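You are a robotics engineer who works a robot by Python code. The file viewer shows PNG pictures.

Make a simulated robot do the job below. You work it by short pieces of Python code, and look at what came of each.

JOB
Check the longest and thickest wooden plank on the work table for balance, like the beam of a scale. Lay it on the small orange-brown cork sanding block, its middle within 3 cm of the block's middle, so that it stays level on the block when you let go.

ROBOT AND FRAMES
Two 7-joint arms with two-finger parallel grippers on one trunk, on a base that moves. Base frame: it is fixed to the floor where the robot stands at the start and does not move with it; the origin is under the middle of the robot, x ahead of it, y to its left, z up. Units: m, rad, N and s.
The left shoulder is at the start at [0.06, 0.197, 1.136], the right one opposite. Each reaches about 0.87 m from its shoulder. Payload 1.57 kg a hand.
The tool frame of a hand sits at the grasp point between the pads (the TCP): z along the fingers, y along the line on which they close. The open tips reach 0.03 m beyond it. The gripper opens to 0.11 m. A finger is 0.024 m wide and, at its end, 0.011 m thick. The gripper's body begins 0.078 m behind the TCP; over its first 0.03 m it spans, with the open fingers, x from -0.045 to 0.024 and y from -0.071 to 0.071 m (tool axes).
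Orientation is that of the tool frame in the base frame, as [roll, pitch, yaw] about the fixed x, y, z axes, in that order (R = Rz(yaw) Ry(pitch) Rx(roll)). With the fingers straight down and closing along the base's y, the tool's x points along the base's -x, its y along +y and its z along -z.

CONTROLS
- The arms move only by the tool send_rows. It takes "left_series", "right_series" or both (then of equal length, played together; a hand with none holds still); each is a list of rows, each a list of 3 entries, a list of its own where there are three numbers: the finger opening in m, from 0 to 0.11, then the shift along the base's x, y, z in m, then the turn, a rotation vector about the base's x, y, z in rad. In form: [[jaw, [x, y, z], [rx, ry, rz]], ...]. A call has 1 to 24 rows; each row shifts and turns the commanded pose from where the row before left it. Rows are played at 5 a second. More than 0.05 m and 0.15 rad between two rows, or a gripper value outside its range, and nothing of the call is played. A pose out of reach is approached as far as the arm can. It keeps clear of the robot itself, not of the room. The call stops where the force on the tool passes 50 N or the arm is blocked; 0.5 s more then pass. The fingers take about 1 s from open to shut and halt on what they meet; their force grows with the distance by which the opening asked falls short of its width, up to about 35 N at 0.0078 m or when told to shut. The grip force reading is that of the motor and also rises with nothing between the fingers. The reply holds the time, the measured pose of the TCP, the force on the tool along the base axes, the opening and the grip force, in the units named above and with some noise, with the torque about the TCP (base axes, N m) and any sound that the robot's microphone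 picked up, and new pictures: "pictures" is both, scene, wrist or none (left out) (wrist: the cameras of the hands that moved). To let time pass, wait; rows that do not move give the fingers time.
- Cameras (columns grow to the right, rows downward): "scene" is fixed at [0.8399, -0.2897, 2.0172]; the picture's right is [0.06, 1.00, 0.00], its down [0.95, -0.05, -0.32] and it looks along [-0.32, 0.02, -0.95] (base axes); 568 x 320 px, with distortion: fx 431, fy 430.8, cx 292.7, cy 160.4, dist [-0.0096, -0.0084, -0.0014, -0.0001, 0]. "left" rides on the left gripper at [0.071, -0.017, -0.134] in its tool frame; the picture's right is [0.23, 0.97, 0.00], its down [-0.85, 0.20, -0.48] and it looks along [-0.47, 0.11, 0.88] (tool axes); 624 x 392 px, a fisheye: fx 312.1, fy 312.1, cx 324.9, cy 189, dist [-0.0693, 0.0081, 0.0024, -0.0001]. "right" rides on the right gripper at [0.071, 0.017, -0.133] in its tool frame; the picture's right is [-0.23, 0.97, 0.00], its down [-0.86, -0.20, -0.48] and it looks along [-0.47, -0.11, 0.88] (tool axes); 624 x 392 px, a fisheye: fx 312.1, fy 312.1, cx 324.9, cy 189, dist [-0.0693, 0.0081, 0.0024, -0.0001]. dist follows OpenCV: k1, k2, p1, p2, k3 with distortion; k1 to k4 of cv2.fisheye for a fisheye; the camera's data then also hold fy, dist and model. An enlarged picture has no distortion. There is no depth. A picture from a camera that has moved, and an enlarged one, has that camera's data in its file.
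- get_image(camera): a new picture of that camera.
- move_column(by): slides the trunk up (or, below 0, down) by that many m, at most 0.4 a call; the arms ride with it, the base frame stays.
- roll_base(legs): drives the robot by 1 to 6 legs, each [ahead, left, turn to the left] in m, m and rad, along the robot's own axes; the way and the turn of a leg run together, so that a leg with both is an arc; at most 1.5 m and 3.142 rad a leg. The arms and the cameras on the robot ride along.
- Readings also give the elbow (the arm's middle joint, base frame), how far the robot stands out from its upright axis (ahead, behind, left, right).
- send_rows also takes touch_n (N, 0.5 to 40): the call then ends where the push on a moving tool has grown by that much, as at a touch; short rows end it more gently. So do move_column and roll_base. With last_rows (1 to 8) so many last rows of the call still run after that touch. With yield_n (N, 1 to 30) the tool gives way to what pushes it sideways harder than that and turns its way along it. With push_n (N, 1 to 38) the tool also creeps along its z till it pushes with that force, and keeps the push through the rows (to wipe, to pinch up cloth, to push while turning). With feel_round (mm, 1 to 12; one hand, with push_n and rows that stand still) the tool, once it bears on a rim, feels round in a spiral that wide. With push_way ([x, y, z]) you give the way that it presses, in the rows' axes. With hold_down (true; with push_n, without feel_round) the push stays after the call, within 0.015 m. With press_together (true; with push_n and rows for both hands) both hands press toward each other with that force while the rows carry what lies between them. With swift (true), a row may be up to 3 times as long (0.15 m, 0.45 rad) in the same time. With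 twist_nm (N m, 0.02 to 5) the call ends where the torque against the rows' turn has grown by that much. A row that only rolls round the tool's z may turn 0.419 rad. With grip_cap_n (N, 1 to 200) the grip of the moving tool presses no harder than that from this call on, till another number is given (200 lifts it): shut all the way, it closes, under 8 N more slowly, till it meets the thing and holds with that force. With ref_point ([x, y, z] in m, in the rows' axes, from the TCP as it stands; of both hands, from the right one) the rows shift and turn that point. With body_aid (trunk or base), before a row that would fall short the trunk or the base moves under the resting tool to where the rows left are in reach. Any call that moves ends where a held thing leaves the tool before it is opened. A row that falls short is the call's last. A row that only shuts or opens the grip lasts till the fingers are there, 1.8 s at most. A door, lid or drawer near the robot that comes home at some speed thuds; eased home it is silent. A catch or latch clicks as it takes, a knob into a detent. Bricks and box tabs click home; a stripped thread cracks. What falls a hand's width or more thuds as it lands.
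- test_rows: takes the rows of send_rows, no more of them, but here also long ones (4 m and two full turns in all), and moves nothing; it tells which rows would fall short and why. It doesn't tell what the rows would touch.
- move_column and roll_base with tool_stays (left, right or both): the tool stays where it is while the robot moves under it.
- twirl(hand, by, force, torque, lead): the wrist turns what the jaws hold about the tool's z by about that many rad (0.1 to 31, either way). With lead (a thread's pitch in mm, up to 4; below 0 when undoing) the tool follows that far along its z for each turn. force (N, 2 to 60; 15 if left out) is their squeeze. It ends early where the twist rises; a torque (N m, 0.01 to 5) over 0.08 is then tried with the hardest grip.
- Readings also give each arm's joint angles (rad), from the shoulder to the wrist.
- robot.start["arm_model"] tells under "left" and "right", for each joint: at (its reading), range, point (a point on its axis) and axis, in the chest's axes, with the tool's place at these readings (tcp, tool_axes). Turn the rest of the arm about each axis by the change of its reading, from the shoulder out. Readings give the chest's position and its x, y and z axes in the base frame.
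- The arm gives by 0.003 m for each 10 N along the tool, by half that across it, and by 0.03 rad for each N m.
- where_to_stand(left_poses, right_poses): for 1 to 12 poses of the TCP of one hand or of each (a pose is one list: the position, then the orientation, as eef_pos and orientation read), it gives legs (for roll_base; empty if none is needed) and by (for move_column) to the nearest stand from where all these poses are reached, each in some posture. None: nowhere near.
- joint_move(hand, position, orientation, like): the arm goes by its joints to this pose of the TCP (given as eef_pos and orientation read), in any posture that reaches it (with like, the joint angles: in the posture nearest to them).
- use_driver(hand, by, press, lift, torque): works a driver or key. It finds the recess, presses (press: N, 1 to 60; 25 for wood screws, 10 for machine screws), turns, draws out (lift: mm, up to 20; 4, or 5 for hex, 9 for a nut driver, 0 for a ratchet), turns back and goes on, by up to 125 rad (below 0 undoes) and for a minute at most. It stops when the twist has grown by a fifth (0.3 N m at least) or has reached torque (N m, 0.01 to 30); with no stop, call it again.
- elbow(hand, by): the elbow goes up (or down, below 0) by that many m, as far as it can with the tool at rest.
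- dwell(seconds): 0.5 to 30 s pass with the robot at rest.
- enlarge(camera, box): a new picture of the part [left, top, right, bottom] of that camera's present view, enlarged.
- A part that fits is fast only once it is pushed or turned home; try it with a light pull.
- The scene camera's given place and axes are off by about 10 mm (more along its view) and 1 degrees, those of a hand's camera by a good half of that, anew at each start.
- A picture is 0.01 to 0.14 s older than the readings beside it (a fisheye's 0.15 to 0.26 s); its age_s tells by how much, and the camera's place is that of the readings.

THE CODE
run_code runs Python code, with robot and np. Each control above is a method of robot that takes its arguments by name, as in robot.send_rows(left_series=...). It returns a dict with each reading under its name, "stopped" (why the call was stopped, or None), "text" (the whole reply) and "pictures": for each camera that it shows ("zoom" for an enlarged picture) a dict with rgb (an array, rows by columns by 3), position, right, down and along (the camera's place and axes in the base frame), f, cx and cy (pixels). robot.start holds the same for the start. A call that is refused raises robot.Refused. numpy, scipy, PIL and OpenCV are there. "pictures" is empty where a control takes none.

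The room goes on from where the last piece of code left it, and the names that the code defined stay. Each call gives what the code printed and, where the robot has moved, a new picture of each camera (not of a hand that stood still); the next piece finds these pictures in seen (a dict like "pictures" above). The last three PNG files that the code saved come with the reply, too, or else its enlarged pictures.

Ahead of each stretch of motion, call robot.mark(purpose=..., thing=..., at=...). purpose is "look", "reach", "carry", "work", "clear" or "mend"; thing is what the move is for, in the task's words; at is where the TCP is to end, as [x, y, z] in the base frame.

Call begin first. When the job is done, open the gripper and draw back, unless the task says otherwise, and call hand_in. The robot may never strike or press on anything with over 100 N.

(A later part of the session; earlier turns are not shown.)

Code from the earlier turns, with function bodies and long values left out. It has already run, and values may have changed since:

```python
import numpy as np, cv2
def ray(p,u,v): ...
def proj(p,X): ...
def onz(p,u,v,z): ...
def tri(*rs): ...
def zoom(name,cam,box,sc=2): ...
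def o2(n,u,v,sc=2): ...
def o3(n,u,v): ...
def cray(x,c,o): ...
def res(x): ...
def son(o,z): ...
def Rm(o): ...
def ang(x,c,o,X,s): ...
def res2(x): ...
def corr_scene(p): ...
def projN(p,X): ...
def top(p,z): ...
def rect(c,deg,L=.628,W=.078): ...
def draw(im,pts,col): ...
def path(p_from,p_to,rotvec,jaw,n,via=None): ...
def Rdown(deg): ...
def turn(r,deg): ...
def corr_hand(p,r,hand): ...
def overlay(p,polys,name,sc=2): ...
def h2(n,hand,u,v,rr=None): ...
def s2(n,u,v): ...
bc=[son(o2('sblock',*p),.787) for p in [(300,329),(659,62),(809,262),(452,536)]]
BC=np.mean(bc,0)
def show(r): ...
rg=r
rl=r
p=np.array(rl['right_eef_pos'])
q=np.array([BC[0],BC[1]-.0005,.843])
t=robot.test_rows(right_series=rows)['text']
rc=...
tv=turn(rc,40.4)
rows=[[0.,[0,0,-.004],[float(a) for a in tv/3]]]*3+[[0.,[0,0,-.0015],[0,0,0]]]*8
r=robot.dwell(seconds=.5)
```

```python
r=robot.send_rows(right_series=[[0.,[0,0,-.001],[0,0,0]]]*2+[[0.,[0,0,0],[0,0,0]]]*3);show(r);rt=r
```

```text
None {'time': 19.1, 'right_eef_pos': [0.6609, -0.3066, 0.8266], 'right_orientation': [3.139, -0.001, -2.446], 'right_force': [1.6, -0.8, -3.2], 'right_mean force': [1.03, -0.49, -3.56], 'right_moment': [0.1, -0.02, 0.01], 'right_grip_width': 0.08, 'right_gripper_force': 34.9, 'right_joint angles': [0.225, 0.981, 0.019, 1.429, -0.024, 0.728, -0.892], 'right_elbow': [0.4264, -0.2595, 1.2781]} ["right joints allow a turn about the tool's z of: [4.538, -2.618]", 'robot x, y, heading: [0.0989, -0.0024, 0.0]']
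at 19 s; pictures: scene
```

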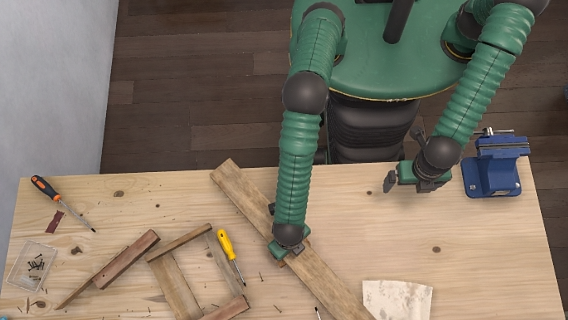

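```python
end=np.array([.53,-.30,1.02])
robot.mark(purpose='clear',thing='wooden plank balanced on the cork sanding block',at=[float(a) for a in end])
r=robot.send_rows(right_series=[[.11,[0,0,0],[0,0,0]]]);show(r)
if r['right_grip_width']>.105:
    p=np.array(r['right_eef_pos'])
    r=robot.send_rows(right_series=path(p,end,[0,0,0],.11,12,via=[p+[0,0,.10],p+[0,0,.18]]));show(r)
re=r
```

```text
None {'time': 20.2, 'right_eef_pos': [0.6611, -0.3062, 0.827], 'right_orientation': [3.137, -0.002, -2.445], 'right_force': [0.1, 0.1, -0.2], 'right_mean force': [-0.27, 0.16, -2.24], 'right_moment': [0.01, 0.01, 0.02], 'right_grip_width': 0.11, 'right_gripper_force': 0.1, 'right_joint angles': [0.225, 0.984, 0.019, 1.422, -0.024, 0.735, -0.892], 'right_elbow': [0.4311, -0.2605, 1.2774]} ["right joints allow a turn about the tool's z of: [4.538, -2.618]", 'robot x, y, heading: [0.0988, -0.0024, 0.0]']
None {'time': 23.1, 'right_eef_pos': [0.5297, -0.3007, 1.0172], 'right_orientation': [-3.137, 0.004, -2.447], 'right_force': [-0.1, 0.1, -0.2], 'right_moment': [-0.01, -0.02, -0.01], 'right_grip_width': 0.11, 'right_gripper_force': 0.1, 'right_joint angles': [0.302, 0.265, 0.03, 1.972, -0.007, 0.895, -0.965], 'right_elbow': [0.2693, -0.2319, 1.4267]} ["right joints allow a turn about the tool's z of: [4.363, -2.967]", 'robot x, y, heading: [0.0988, -0.0024, 0.0]']
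at 23 s; pictures: scene, right
```

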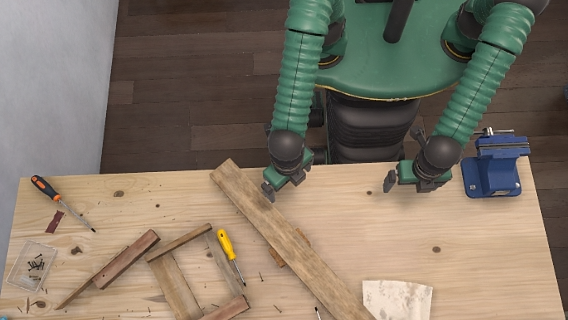

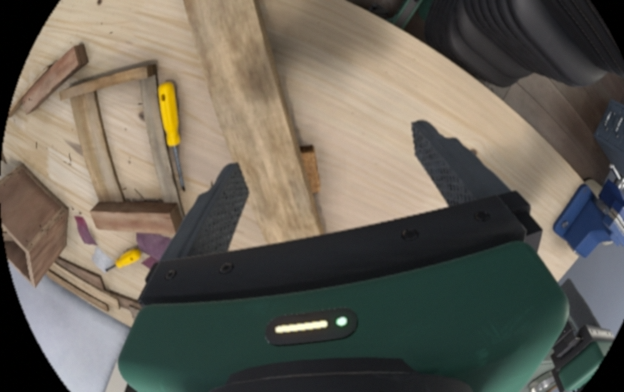

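```python
re=robot.dwell(seconds=2);show(re)
z=zoom('sfin','scene',[170,145,420,320])
topr=np.c_[rect(BC,39.9,W=.079),np.full(4,.8225)];botr=np.c_[rect(BC,39.9,W=.079),np.full(4,.789)]
overlay(corr_scene(z),[(topr,(255,0,0)),(bc,(0,0,255))],'sfin.png')
L=robot.get_image(camera='left')['pictures']['left'];overlay(corr_hand(L,re,'left'),[(topr,(255,0,0)),(botr,(0,255,0))],'lfin.png',3)
R_=robot.get_image(camera='right')['pictures']['right'];overlay(corr_hand(R_,re,'right'),[(topr,(255,0,0)),(botr,(0,255,0))],'rfin.png',3)
```

```text
None {'time': 25.1, 'right_eef_pos': [0.5304, -0.3025, 1.0176], 'right_orientation': [-3.139, 0.005, -2.445], 'right_force': [-0.5, 0.8, 0.4], 'right_mean force': [-0.04, 0.04, -0.01], 'right_moment': [0.0, 0.02, 0.01], 'right_grip_width': 0.11, 'right_gripper_force': 0.1, 'right_joint angles': [0.302, 0.269, 0.03, 1.969, -0.007, 0.897, -0.963], 'right_elbow': [0.2719, -0.2329, 1.4241]} ['robot x, y, heading: [0.0988, -0.0024, 0.0]']
sfin {'position': array([ 0.8399, -0.2897,  2.0172]), 'right': array([0.056 , 0.9984, 0.    ]), 'down': array([ 0.9459, -0.0531, -0.3201]), 'along': array([-0.3196,  0.0179, -0.9474]), 'f': 782.5, 'cx': 279.7, 'cy': 27.8, 'age_s': 0.044, 'rgb': (319, 568, 3)}
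at 25 s; pictures: scene, sfin.png, lfin.png, rfin.png
```

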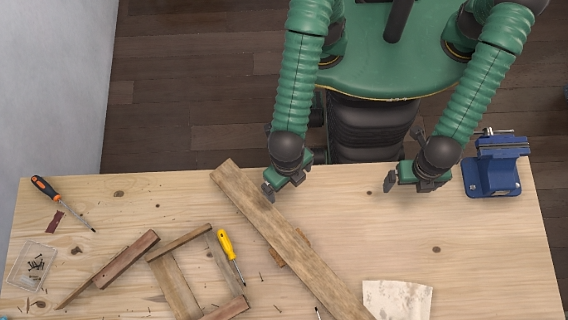

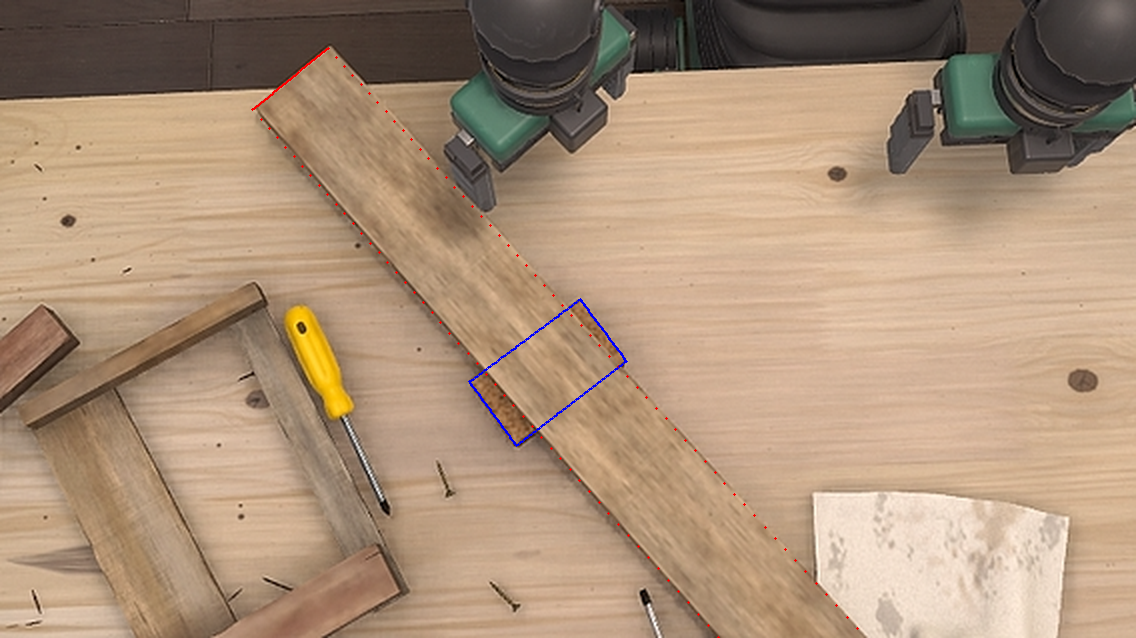

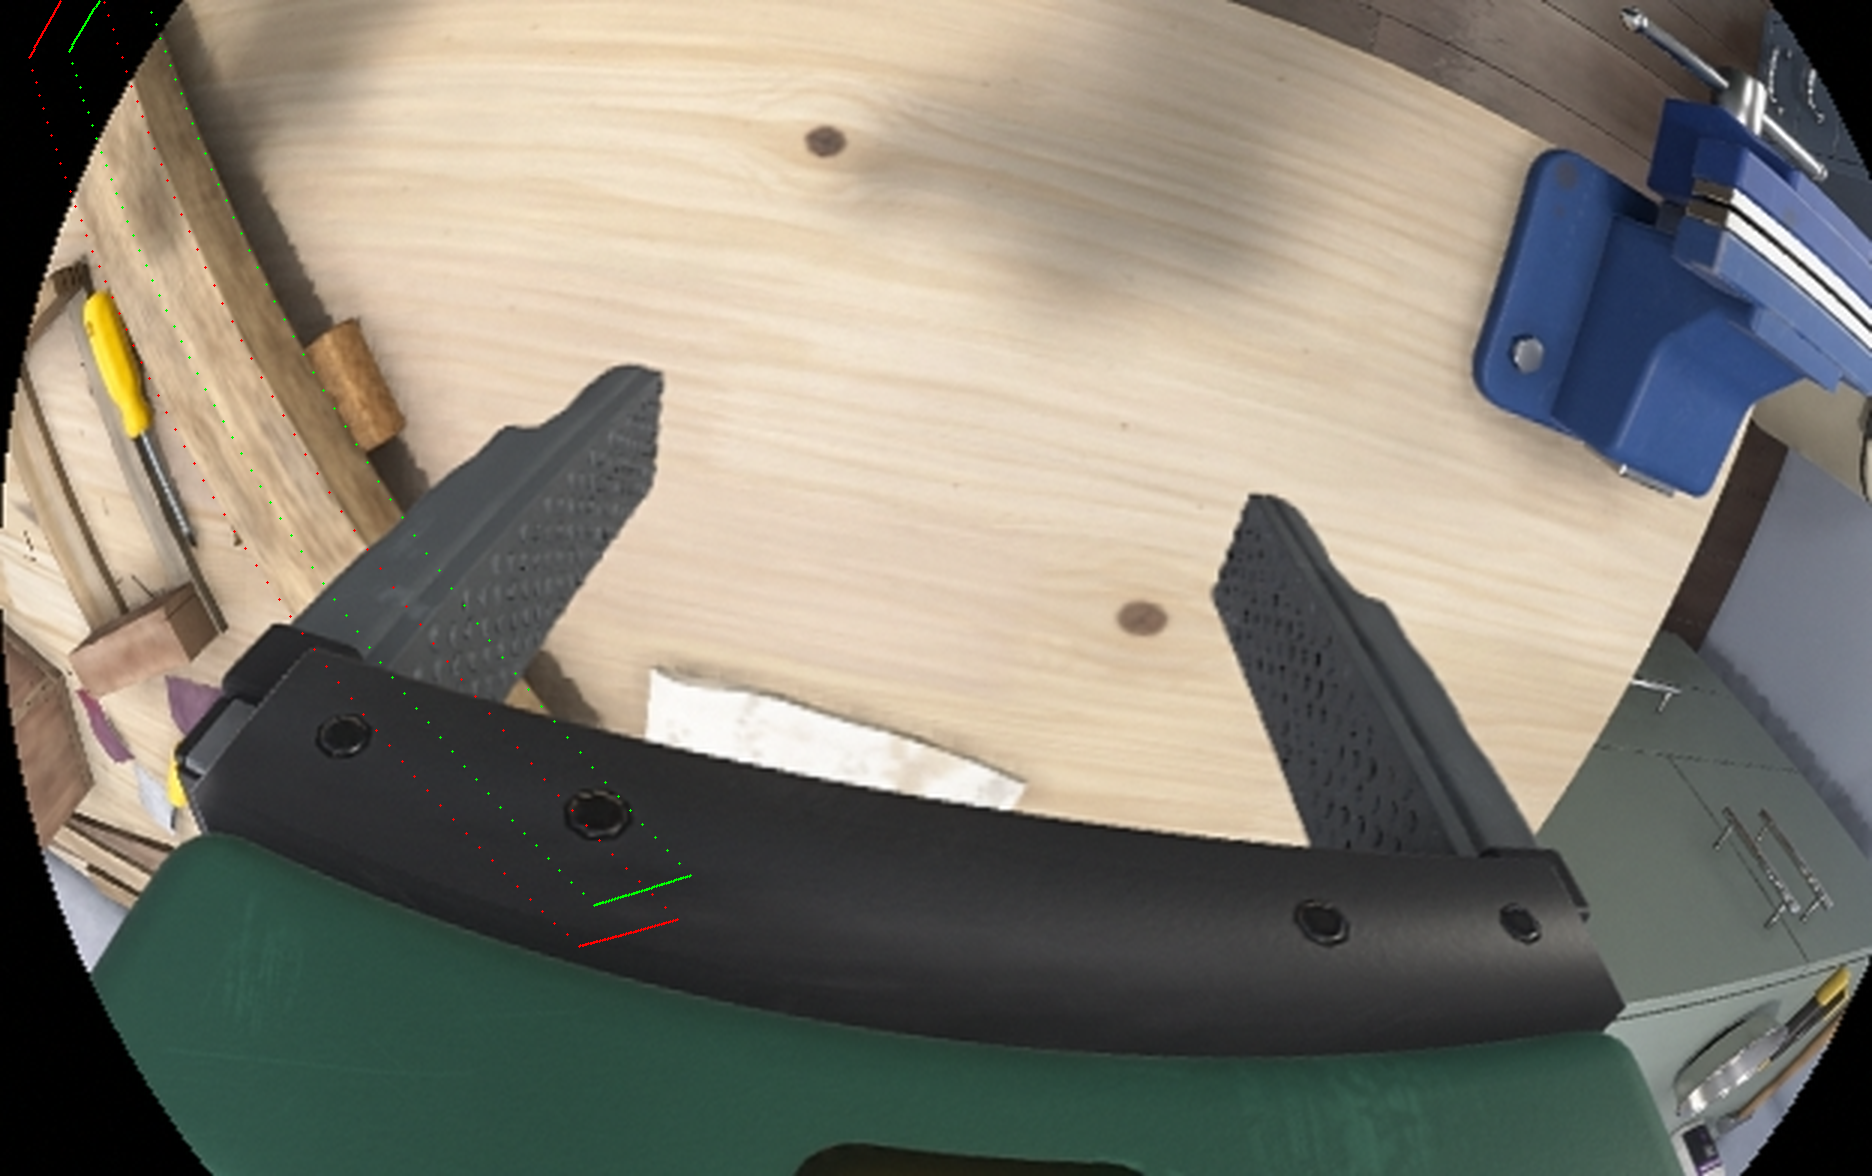

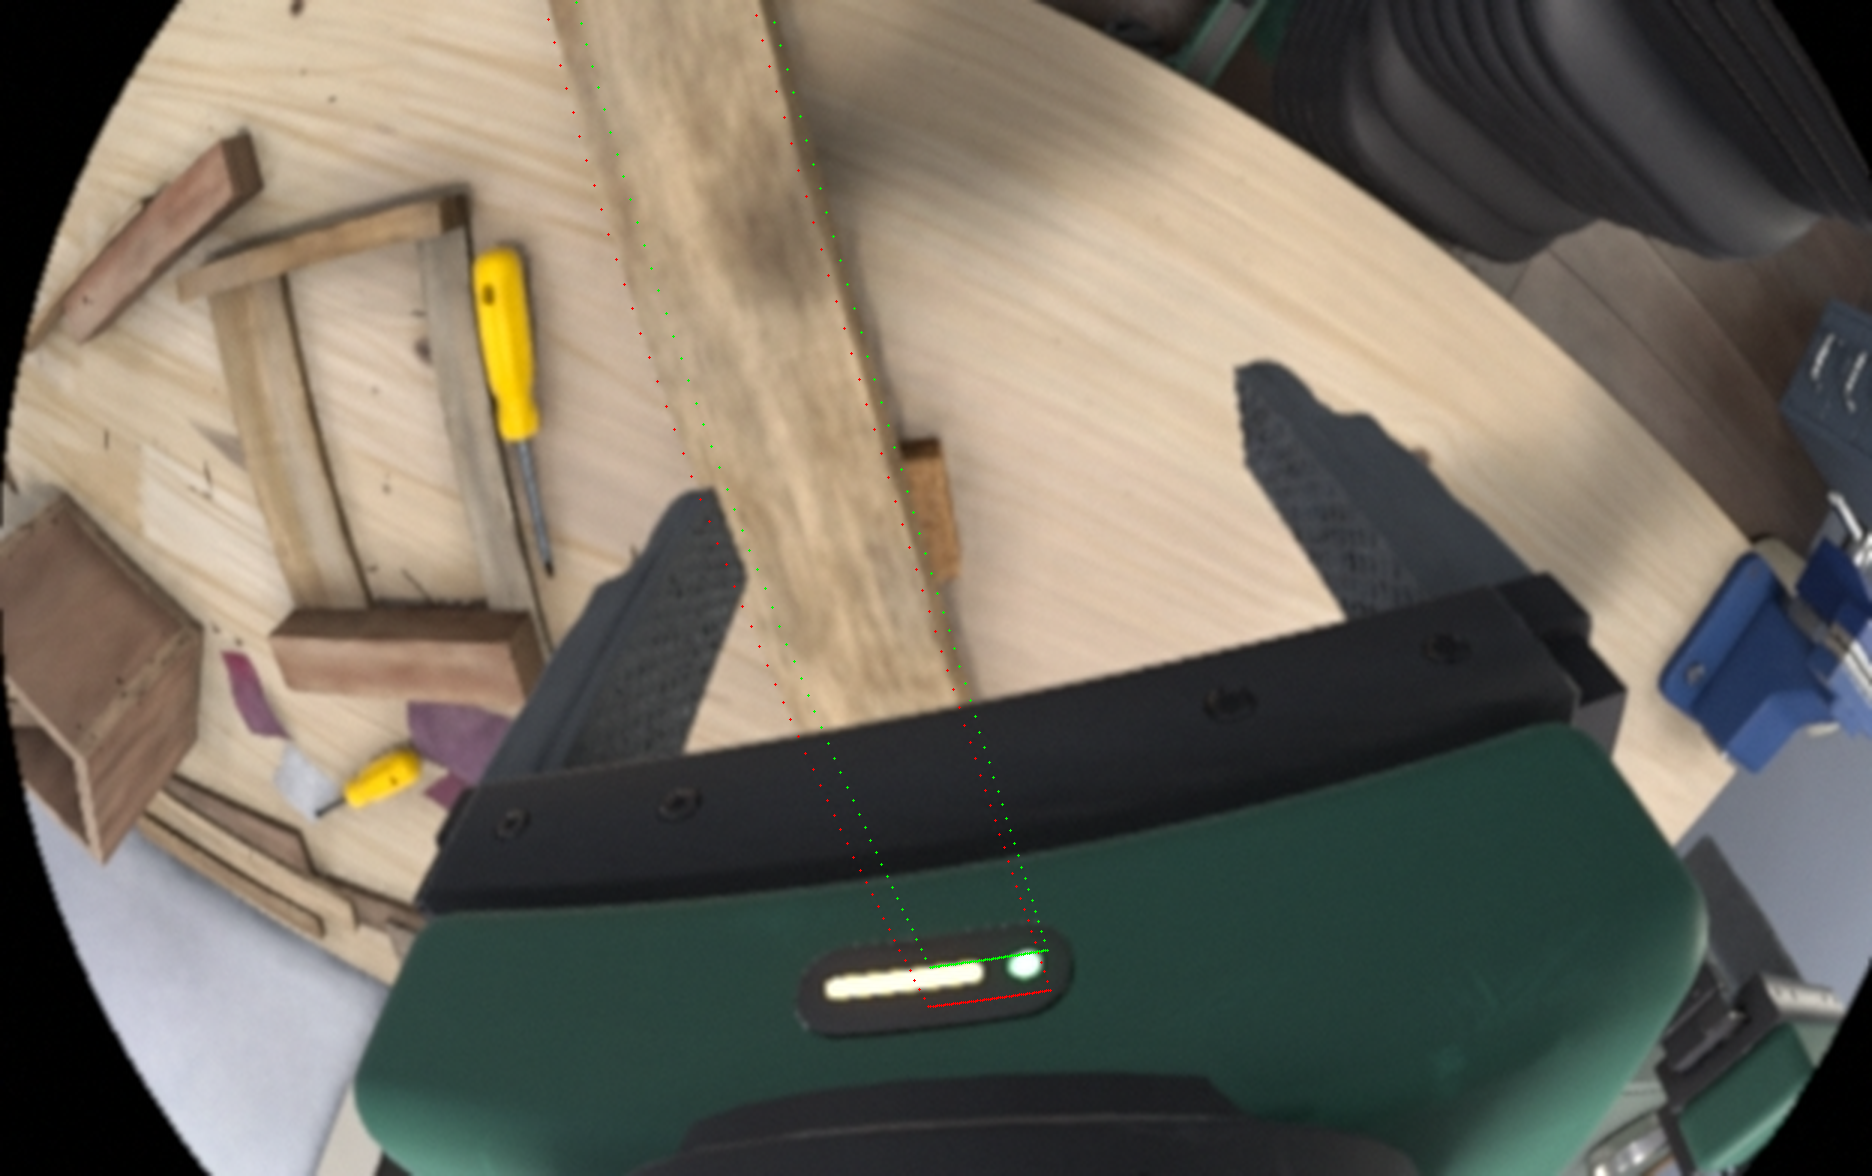

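Request:
hand_in()

```text
Handed in.
```

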